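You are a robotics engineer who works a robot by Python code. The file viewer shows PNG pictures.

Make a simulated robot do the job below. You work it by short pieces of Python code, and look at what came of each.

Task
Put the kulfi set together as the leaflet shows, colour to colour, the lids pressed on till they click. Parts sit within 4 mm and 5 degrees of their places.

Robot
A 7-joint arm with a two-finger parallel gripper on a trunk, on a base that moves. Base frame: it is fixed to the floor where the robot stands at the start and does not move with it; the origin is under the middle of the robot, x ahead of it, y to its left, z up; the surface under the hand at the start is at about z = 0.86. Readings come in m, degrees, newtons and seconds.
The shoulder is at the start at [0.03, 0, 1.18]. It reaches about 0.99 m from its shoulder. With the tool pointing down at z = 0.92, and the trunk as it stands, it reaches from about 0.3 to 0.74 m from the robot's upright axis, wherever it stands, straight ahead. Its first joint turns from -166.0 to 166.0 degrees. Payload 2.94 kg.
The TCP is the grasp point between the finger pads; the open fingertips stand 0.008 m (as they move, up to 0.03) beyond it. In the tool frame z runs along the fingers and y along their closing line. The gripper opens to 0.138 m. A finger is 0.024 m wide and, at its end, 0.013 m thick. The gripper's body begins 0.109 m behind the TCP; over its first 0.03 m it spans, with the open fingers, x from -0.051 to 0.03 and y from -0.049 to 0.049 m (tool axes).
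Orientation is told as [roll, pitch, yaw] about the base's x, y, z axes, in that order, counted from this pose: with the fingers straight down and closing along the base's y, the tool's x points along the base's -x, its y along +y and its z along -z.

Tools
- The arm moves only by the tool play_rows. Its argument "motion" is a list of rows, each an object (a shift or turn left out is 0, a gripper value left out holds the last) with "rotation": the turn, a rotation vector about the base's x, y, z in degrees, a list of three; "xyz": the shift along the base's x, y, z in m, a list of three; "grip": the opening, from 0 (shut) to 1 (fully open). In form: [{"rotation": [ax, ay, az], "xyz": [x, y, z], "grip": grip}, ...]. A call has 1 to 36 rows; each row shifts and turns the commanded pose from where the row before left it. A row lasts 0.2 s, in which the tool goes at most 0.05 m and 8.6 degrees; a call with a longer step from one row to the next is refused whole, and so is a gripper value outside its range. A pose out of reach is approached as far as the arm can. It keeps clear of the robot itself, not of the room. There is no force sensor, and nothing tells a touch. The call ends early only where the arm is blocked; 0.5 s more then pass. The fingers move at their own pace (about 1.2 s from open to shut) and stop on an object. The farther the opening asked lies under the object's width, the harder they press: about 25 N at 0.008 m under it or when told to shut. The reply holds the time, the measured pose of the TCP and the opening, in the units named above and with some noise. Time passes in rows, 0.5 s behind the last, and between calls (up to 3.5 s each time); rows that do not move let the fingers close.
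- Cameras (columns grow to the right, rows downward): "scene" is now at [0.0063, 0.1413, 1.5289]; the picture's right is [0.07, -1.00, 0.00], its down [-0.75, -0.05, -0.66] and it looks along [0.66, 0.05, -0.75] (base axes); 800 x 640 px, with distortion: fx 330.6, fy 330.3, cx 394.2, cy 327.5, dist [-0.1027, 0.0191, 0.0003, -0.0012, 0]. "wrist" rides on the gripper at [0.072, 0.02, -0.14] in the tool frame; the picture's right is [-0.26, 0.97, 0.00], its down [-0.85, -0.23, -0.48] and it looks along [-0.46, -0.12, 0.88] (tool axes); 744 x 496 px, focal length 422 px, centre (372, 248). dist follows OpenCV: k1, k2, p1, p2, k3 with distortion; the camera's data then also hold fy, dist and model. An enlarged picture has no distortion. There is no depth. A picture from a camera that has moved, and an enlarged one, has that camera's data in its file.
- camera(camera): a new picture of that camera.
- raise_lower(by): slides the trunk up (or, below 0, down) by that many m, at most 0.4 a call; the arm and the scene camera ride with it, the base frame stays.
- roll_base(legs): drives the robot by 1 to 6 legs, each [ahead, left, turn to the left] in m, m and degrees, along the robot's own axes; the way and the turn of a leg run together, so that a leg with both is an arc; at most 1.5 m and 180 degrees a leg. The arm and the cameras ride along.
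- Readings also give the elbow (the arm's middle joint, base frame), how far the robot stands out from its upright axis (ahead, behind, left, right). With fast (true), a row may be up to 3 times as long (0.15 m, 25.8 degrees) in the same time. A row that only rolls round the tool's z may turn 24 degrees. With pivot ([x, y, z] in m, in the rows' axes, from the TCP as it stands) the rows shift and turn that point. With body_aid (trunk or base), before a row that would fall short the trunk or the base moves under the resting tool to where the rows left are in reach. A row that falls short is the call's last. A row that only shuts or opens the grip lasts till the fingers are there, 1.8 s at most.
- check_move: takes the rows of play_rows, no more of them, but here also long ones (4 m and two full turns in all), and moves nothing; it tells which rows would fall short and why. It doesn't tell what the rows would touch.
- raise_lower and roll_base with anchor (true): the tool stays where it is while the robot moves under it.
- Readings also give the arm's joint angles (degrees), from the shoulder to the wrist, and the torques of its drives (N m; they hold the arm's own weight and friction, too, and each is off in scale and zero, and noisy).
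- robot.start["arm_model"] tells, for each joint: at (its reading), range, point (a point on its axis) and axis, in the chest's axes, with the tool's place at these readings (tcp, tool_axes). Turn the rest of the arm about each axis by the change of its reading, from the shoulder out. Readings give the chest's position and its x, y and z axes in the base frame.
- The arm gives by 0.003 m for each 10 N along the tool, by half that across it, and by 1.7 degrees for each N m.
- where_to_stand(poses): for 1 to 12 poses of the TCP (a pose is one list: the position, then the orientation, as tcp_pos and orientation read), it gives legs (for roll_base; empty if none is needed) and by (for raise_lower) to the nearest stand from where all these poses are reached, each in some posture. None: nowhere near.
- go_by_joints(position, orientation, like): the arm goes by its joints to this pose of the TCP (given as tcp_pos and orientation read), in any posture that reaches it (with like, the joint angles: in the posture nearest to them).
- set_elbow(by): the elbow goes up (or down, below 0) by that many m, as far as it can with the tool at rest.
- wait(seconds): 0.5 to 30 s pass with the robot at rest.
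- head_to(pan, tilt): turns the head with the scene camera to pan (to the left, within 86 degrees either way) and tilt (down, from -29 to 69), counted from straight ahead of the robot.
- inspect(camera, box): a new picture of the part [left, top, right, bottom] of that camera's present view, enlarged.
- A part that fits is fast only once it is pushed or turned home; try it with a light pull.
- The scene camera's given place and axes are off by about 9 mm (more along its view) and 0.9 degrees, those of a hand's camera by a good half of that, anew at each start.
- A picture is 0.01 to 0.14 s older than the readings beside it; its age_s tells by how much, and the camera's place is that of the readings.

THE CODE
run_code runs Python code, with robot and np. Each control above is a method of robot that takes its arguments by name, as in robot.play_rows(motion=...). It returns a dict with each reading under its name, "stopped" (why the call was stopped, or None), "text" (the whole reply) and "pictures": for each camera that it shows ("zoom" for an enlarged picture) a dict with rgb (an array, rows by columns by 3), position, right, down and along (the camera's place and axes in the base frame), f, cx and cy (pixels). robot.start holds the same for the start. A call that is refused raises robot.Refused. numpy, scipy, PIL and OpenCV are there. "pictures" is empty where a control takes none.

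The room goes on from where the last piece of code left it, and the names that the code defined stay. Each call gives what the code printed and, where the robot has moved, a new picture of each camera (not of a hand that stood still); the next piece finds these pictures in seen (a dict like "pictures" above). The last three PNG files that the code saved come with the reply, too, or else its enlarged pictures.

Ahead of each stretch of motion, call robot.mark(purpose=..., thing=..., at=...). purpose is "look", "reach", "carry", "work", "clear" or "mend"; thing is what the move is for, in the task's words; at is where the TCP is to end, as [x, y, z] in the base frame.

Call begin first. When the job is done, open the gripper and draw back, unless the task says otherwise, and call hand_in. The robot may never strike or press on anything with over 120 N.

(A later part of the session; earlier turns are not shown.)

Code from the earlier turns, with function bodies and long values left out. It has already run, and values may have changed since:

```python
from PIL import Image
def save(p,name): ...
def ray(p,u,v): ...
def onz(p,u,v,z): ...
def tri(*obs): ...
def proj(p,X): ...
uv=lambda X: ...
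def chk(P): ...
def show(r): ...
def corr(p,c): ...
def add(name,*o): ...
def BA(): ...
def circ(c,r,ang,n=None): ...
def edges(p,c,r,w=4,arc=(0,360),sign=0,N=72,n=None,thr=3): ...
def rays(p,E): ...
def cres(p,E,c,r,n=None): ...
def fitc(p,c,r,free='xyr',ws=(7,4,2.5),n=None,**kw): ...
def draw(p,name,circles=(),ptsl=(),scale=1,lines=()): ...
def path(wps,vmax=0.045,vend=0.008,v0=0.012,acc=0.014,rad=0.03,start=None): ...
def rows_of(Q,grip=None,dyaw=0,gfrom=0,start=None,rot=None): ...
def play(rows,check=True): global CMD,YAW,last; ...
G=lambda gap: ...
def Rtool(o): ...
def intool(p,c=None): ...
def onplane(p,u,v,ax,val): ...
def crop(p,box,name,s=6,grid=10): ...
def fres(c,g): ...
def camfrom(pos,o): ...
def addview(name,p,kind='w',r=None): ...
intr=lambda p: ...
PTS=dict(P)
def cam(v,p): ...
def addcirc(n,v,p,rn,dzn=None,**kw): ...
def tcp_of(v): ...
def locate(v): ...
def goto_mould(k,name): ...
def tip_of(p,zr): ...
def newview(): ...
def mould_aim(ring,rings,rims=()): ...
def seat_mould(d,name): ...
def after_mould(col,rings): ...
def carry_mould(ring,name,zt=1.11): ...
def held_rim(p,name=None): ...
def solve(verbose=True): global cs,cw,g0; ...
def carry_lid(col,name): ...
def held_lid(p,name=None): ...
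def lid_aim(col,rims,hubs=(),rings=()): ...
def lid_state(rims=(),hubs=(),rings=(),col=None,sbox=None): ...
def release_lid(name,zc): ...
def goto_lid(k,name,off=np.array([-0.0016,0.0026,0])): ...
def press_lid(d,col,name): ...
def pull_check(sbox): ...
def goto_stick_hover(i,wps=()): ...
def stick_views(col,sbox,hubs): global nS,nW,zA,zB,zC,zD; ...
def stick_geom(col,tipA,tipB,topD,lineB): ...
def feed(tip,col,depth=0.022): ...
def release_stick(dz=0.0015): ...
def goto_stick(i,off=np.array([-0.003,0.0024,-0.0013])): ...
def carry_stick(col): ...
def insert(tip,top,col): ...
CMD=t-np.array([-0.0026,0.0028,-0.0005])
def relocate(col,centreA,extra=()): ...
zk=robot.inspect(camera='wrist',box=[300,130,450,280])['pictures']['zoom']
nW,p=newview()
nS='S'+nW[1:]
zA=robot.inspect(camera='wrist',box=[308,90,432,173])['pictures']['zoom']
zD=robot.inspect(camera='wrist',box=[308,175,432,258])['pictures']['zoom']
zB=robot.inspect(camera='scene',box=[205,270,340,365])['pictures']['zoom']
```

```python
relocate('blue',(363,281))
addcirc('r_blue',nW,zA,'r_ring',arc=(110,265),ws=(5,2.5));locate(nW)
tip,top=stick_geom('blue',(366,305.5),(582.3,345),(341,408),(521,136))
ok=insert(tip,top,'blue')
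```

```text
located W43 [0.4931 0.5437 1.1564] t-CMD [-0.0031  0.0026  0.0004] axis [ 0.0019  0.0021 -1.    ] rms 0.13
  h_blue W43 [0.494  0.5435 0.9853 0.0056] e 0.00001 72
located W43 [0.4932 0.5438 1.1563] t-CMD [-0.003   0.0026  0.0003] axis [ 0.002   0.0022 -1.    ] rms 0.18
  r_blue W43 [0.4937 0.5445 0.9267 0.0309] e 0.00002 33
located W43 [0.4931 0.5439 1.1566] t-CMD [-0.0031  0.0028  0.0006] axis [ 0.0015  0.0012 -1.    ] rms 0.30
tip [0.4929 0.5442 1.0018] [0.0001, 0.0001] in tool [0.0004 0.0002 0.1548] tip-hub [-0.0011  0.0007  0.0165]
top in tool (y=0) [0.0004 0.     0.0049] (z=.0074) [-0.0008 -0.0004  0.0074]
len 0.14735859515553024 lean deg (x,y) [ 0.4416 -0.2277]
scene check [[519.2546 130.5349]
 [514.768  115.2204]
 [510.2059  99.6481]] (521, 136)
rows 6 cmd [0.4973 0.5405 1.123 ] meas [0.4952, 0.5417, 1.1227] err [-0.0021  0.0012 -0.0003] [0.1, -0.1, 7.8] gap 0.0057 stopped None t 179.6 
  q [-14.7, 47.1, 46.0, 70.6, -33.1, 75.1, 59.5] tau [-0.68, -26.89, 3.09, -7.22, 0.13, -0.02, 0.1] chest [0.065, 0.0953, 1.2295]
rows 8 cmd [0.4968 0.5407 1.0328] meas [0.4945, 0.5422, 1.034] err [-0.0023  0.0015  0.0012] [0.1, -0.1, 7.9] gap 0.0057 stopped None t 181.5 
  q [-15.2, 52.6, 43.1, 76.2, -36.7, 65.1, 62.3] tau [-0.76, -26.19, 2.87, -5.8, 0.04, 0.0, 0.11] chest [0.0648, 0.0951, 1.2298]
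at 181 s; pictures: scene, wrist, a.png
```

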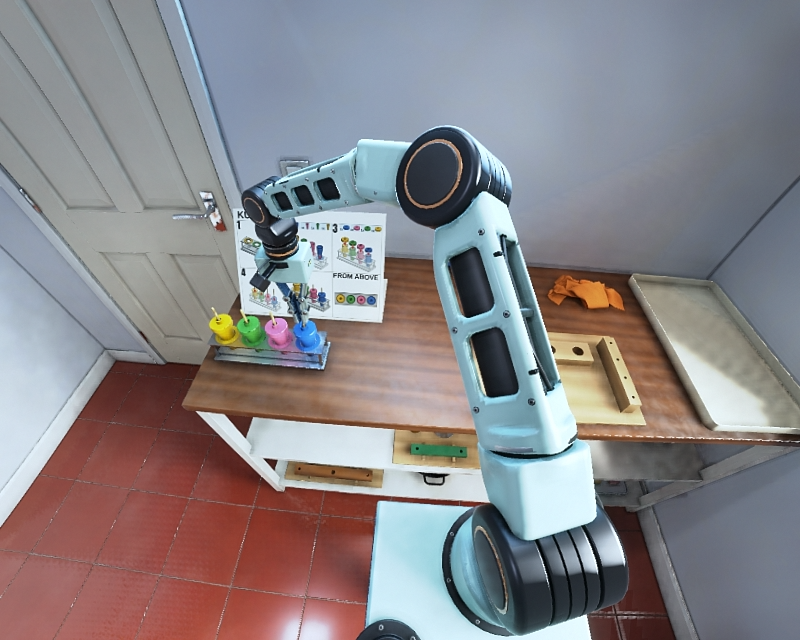

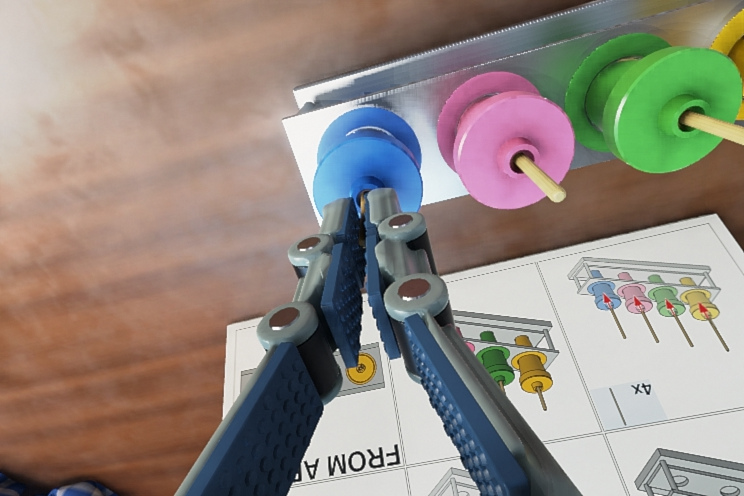

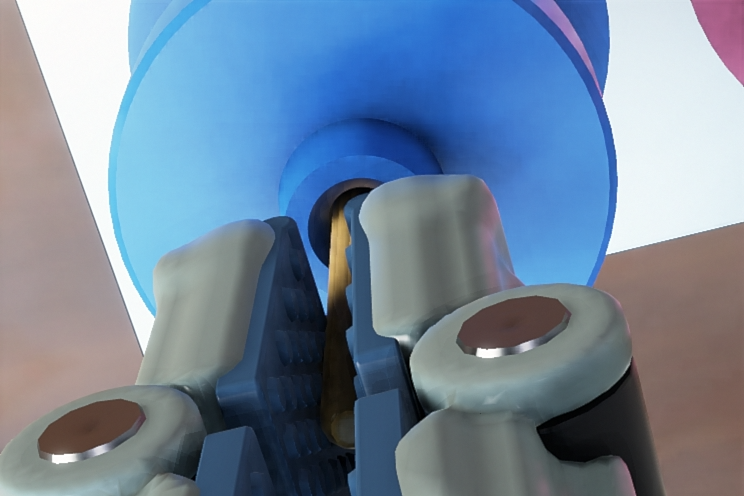

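```python
release_stick(0.001)
robot.mark(purpose='clear',thing='kulfi set',at=[0.39,0.60,1.19])
Q=path([np.r_[CMD[:2],1.11],[0.392,0.60,1.19]],rad=0.03,v0=0.012,vend=0.01)
r=play(rows_of(Q,grip=1.0,gfrom=3))
```

```text
rows 2 cmd [0.4968 0.5407 1.0338] meas [0.4943, 0.5422, 1.0338] err [-0.0025  0.0015 -0.    ] [0.1, -0.2, 7.9] gap 0.024 stopped None t 182.1 
  q [-15.2, 52.5, 43.1, 76.4, -36.8, 65.0, 62.4] tau [-0.71, -26.73, 3.38, -7.26, 0.16, 0.15, 0.05] chest [0.0649, 0.0952, 1.2297]
rows 8 cmd [0.392 0.6   1.19 ] meas [0.3888, 0.6005, 1.1896] err [-0.0032  0.0005 -0.0004] [0.0, -0.3, 7.9] gap 0.1379 stopped None t 184.3 
  q [-25.7, 41.7, 47.5, 68.3, -29.9, 81.8, 69.7] tau [-0.45, -25.08, 2.7, -7.49, 0.24, -0.04, 0.1] chest [0.0651, 0.0952, 1.2293]
at 184 s; pictures: scene, wrist
```

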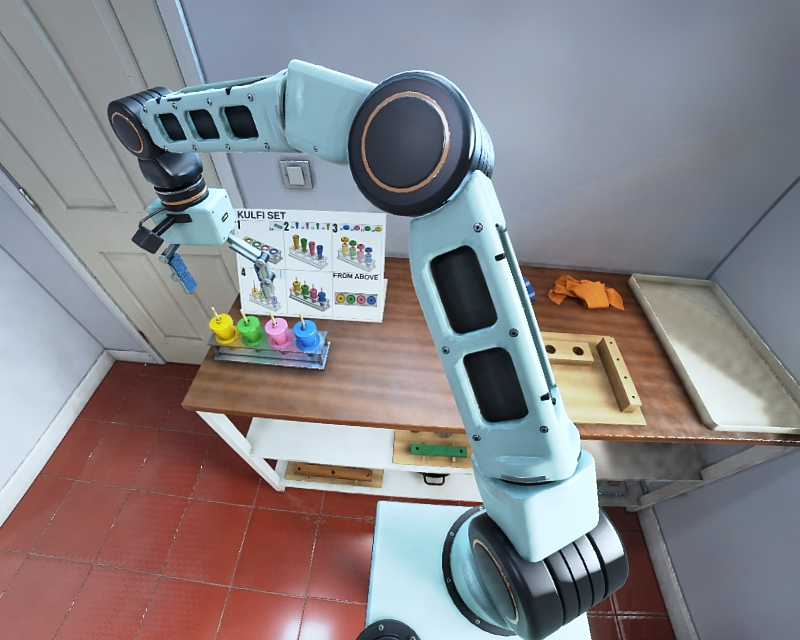

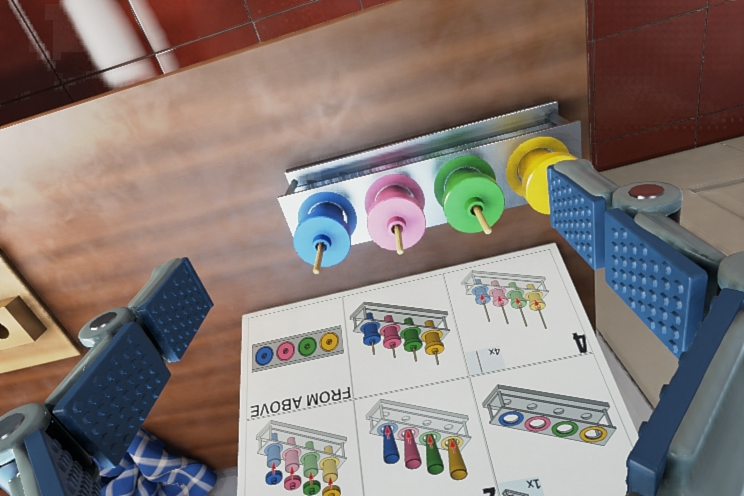

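```python
nW,p=newview();nS='S'+nW[1:];addview(nS,seen['scene'],'s')
uvs=proj(cam(nW,p),[PTS['h_'+c] for c in('blue','pink','green','yel')]);print(uvs)
c=uvs.mean(0);zF=robot.inspect(camera='wrist',box=[int(c[0]-190),int(c[1]-125),int(c[0]+190),int(c[1]+125)])['pictures']['zoom'];save(zF,'a.png')
zG=robot.inspect(camera='scene',box=[200,270,340,380])['pictures']['zoom'];save(zG,'b.png')
```

```text
[[322.06   248.37  ]
 [398.4734 230.5907]
 [477.9762 211.5115]
 [563.0065 191.3933]]
at 184 s; pictures: a.png, b.png
```

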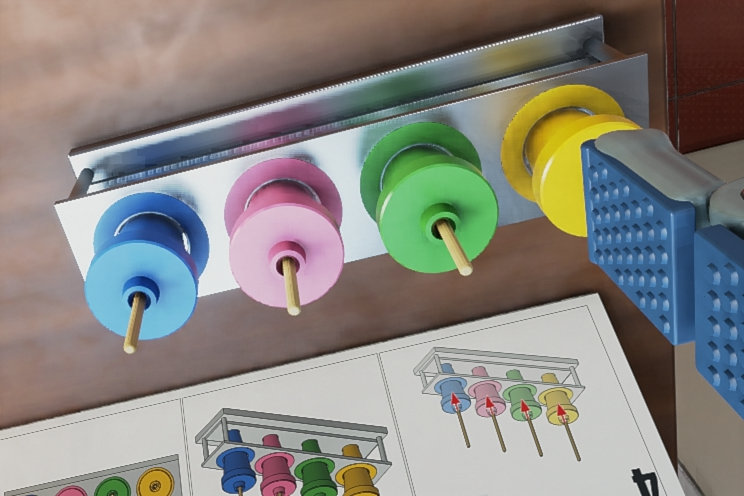

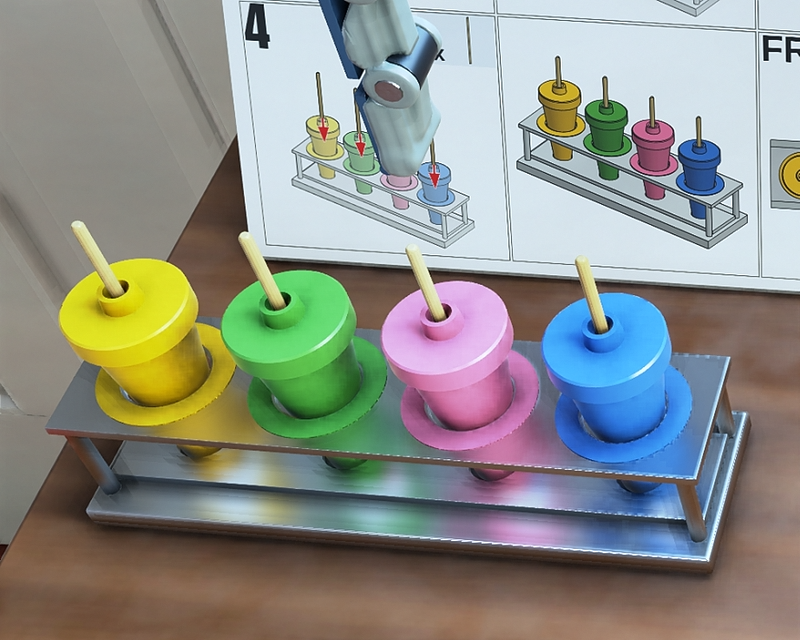

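```python
for k in('r_blue','r_pink','r_green','r_yel'):addcirc(k,nW,zF,'r_ring',arc=(130,250),ws=(5,2.5))
for k in('r_blue','r_pink','r_yel'):addcirc(k,nS,zG,'r_ring',ws=(6,3,2),arc=(140,280))
locate(nW);locate(nS)
pa,pb=cam(nW,zF),cam(nS,zG)
for col,a,b in[('blue',(130,348),(581,260)),('pink',(294,310),(411,249)),('green',(466,271),(244,236)),('yel',None,(77,225))]:
    if a: X,e=tri((pa,*a),(pb,*b))
    else: X,e=onz(pb,*b,1.0275),None
    print(col,'top-ring',X-PTS['r_'+col],'top-hub',X-PTS['h_'+col],'hub-ring',PTS['h_'+col]-PTS['r_'+col],e)
zL=robot.inspect(camera='wrist',box=[340,292,464,375])['pictures']['zoom']
Image.fromarray(zL['rgb'][::-1,::-1]).resize((1488,992),Image.BICUBIC).save('a.png')
```

```text
r_blue W44 [0.4916 0.5433 0.9267 0.0308] e 0.00004 69
  r_pink W44 [0.4822 0.6145 0.9269 0.0307] e 0.00005 57
  r_green W44 [0.4729 0.6856 0.9268 0.0306] e 0.00007 69
  r_yel W44 [0.4642 0.7568 0.9271 0.0311] e 0.00005 66
  r_blue S44 [0.4938 0.5446 0.9267 0.0311] e 0.00008 65
  r_pink S44 [0.4842 0.6158 0.9269 0.0309] e 0.00009 61
  r_yel S44 [0.4656 0.7584 0.9271 0.031 ] e 0.00007 65
located W44 [0.3895 0.602  1.19  ] t-CMD [-0.0025  0.002   0.    ] axis [ 0.0065  0.0027 -1.    ] rms 0.49
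located S44 [0.1552 0.2578 1.4589] t-CMD [-0.2368 -0.3422  0.2689] axis [ 0.9164  0.198  -0.3479] rms 0.21
blue top-ring [ 0.0014 -0.0003  0.0991] top-hub [0.0009 0.0005 0.0405] hub-ring [ 0.0005 -0.0008  0.0586] [0.0, 0.0]
pink top-ring [ 0.001  -0.0002  0.0989] top-hub [0.0003 0.0004 0.0403] hub-ring [ 0.0006 -0.0005  0.0586] [0.0003, 0.0003]
green top-ring [ 0.0009 -0.0004  0.0995] top-hub [0.0006 0.0003 0.0408] hub-ring [ 0.0003 -0.0007  0.0586] [0.0002, 0.0002]
yel top-ring [-0.0008 -0.0015  0.1004] top-hub [-0.001  -0.0019  0.042 ] hub-ring [0.0002 0.0004 0.0584] None
at 184 s; pictures: a.png
```

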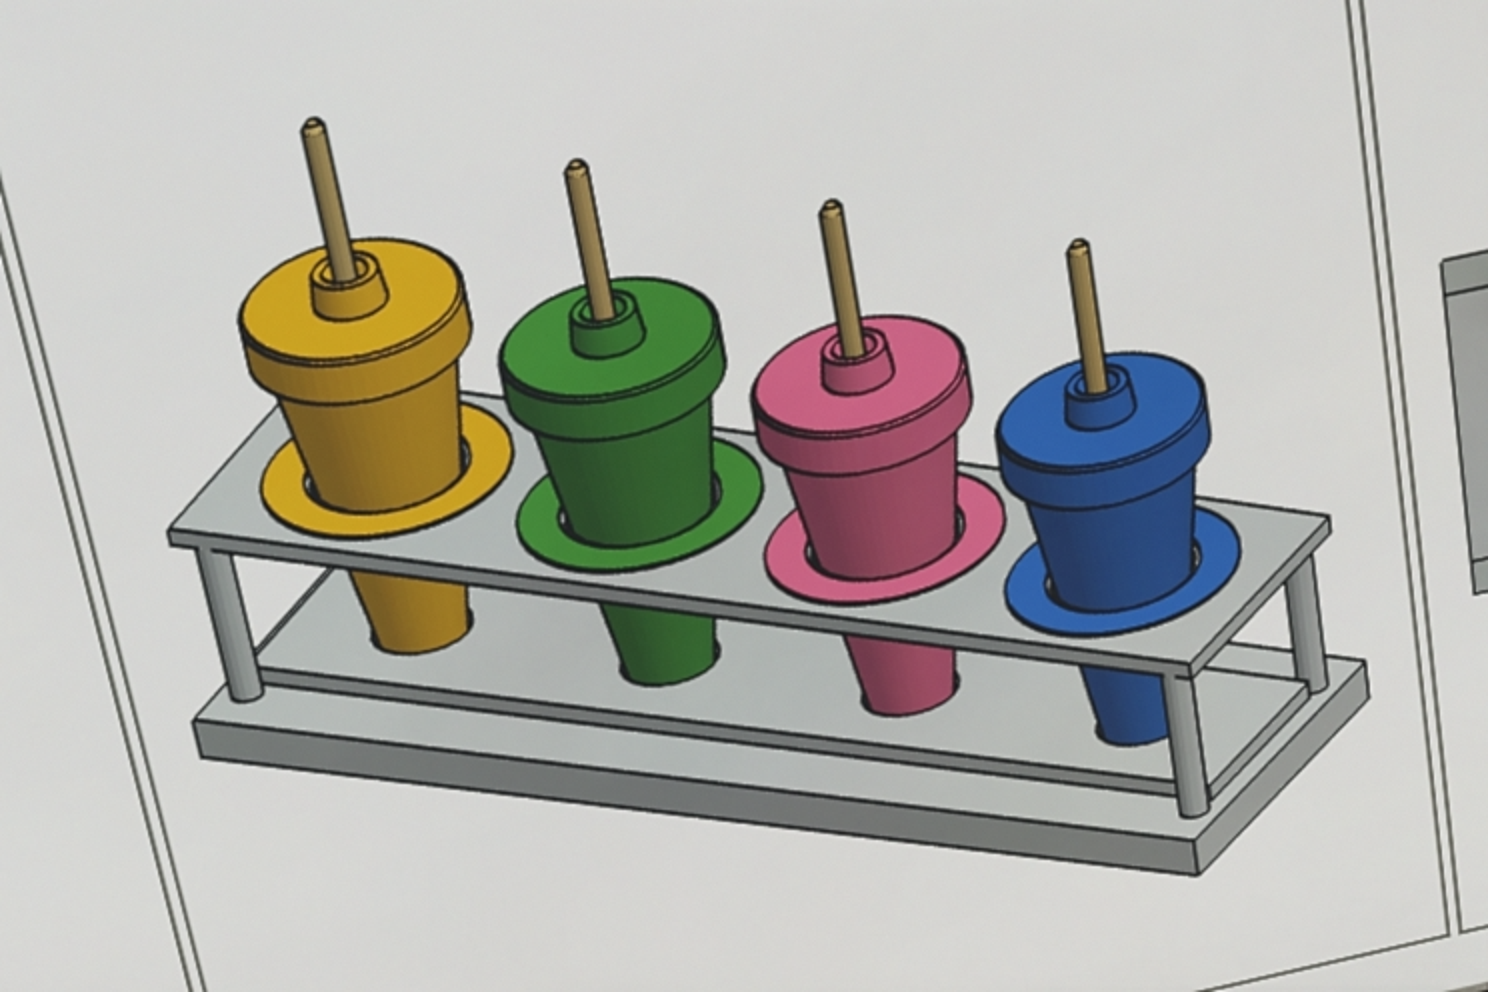

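Request:
hand_in()

```text
Handed in.
```

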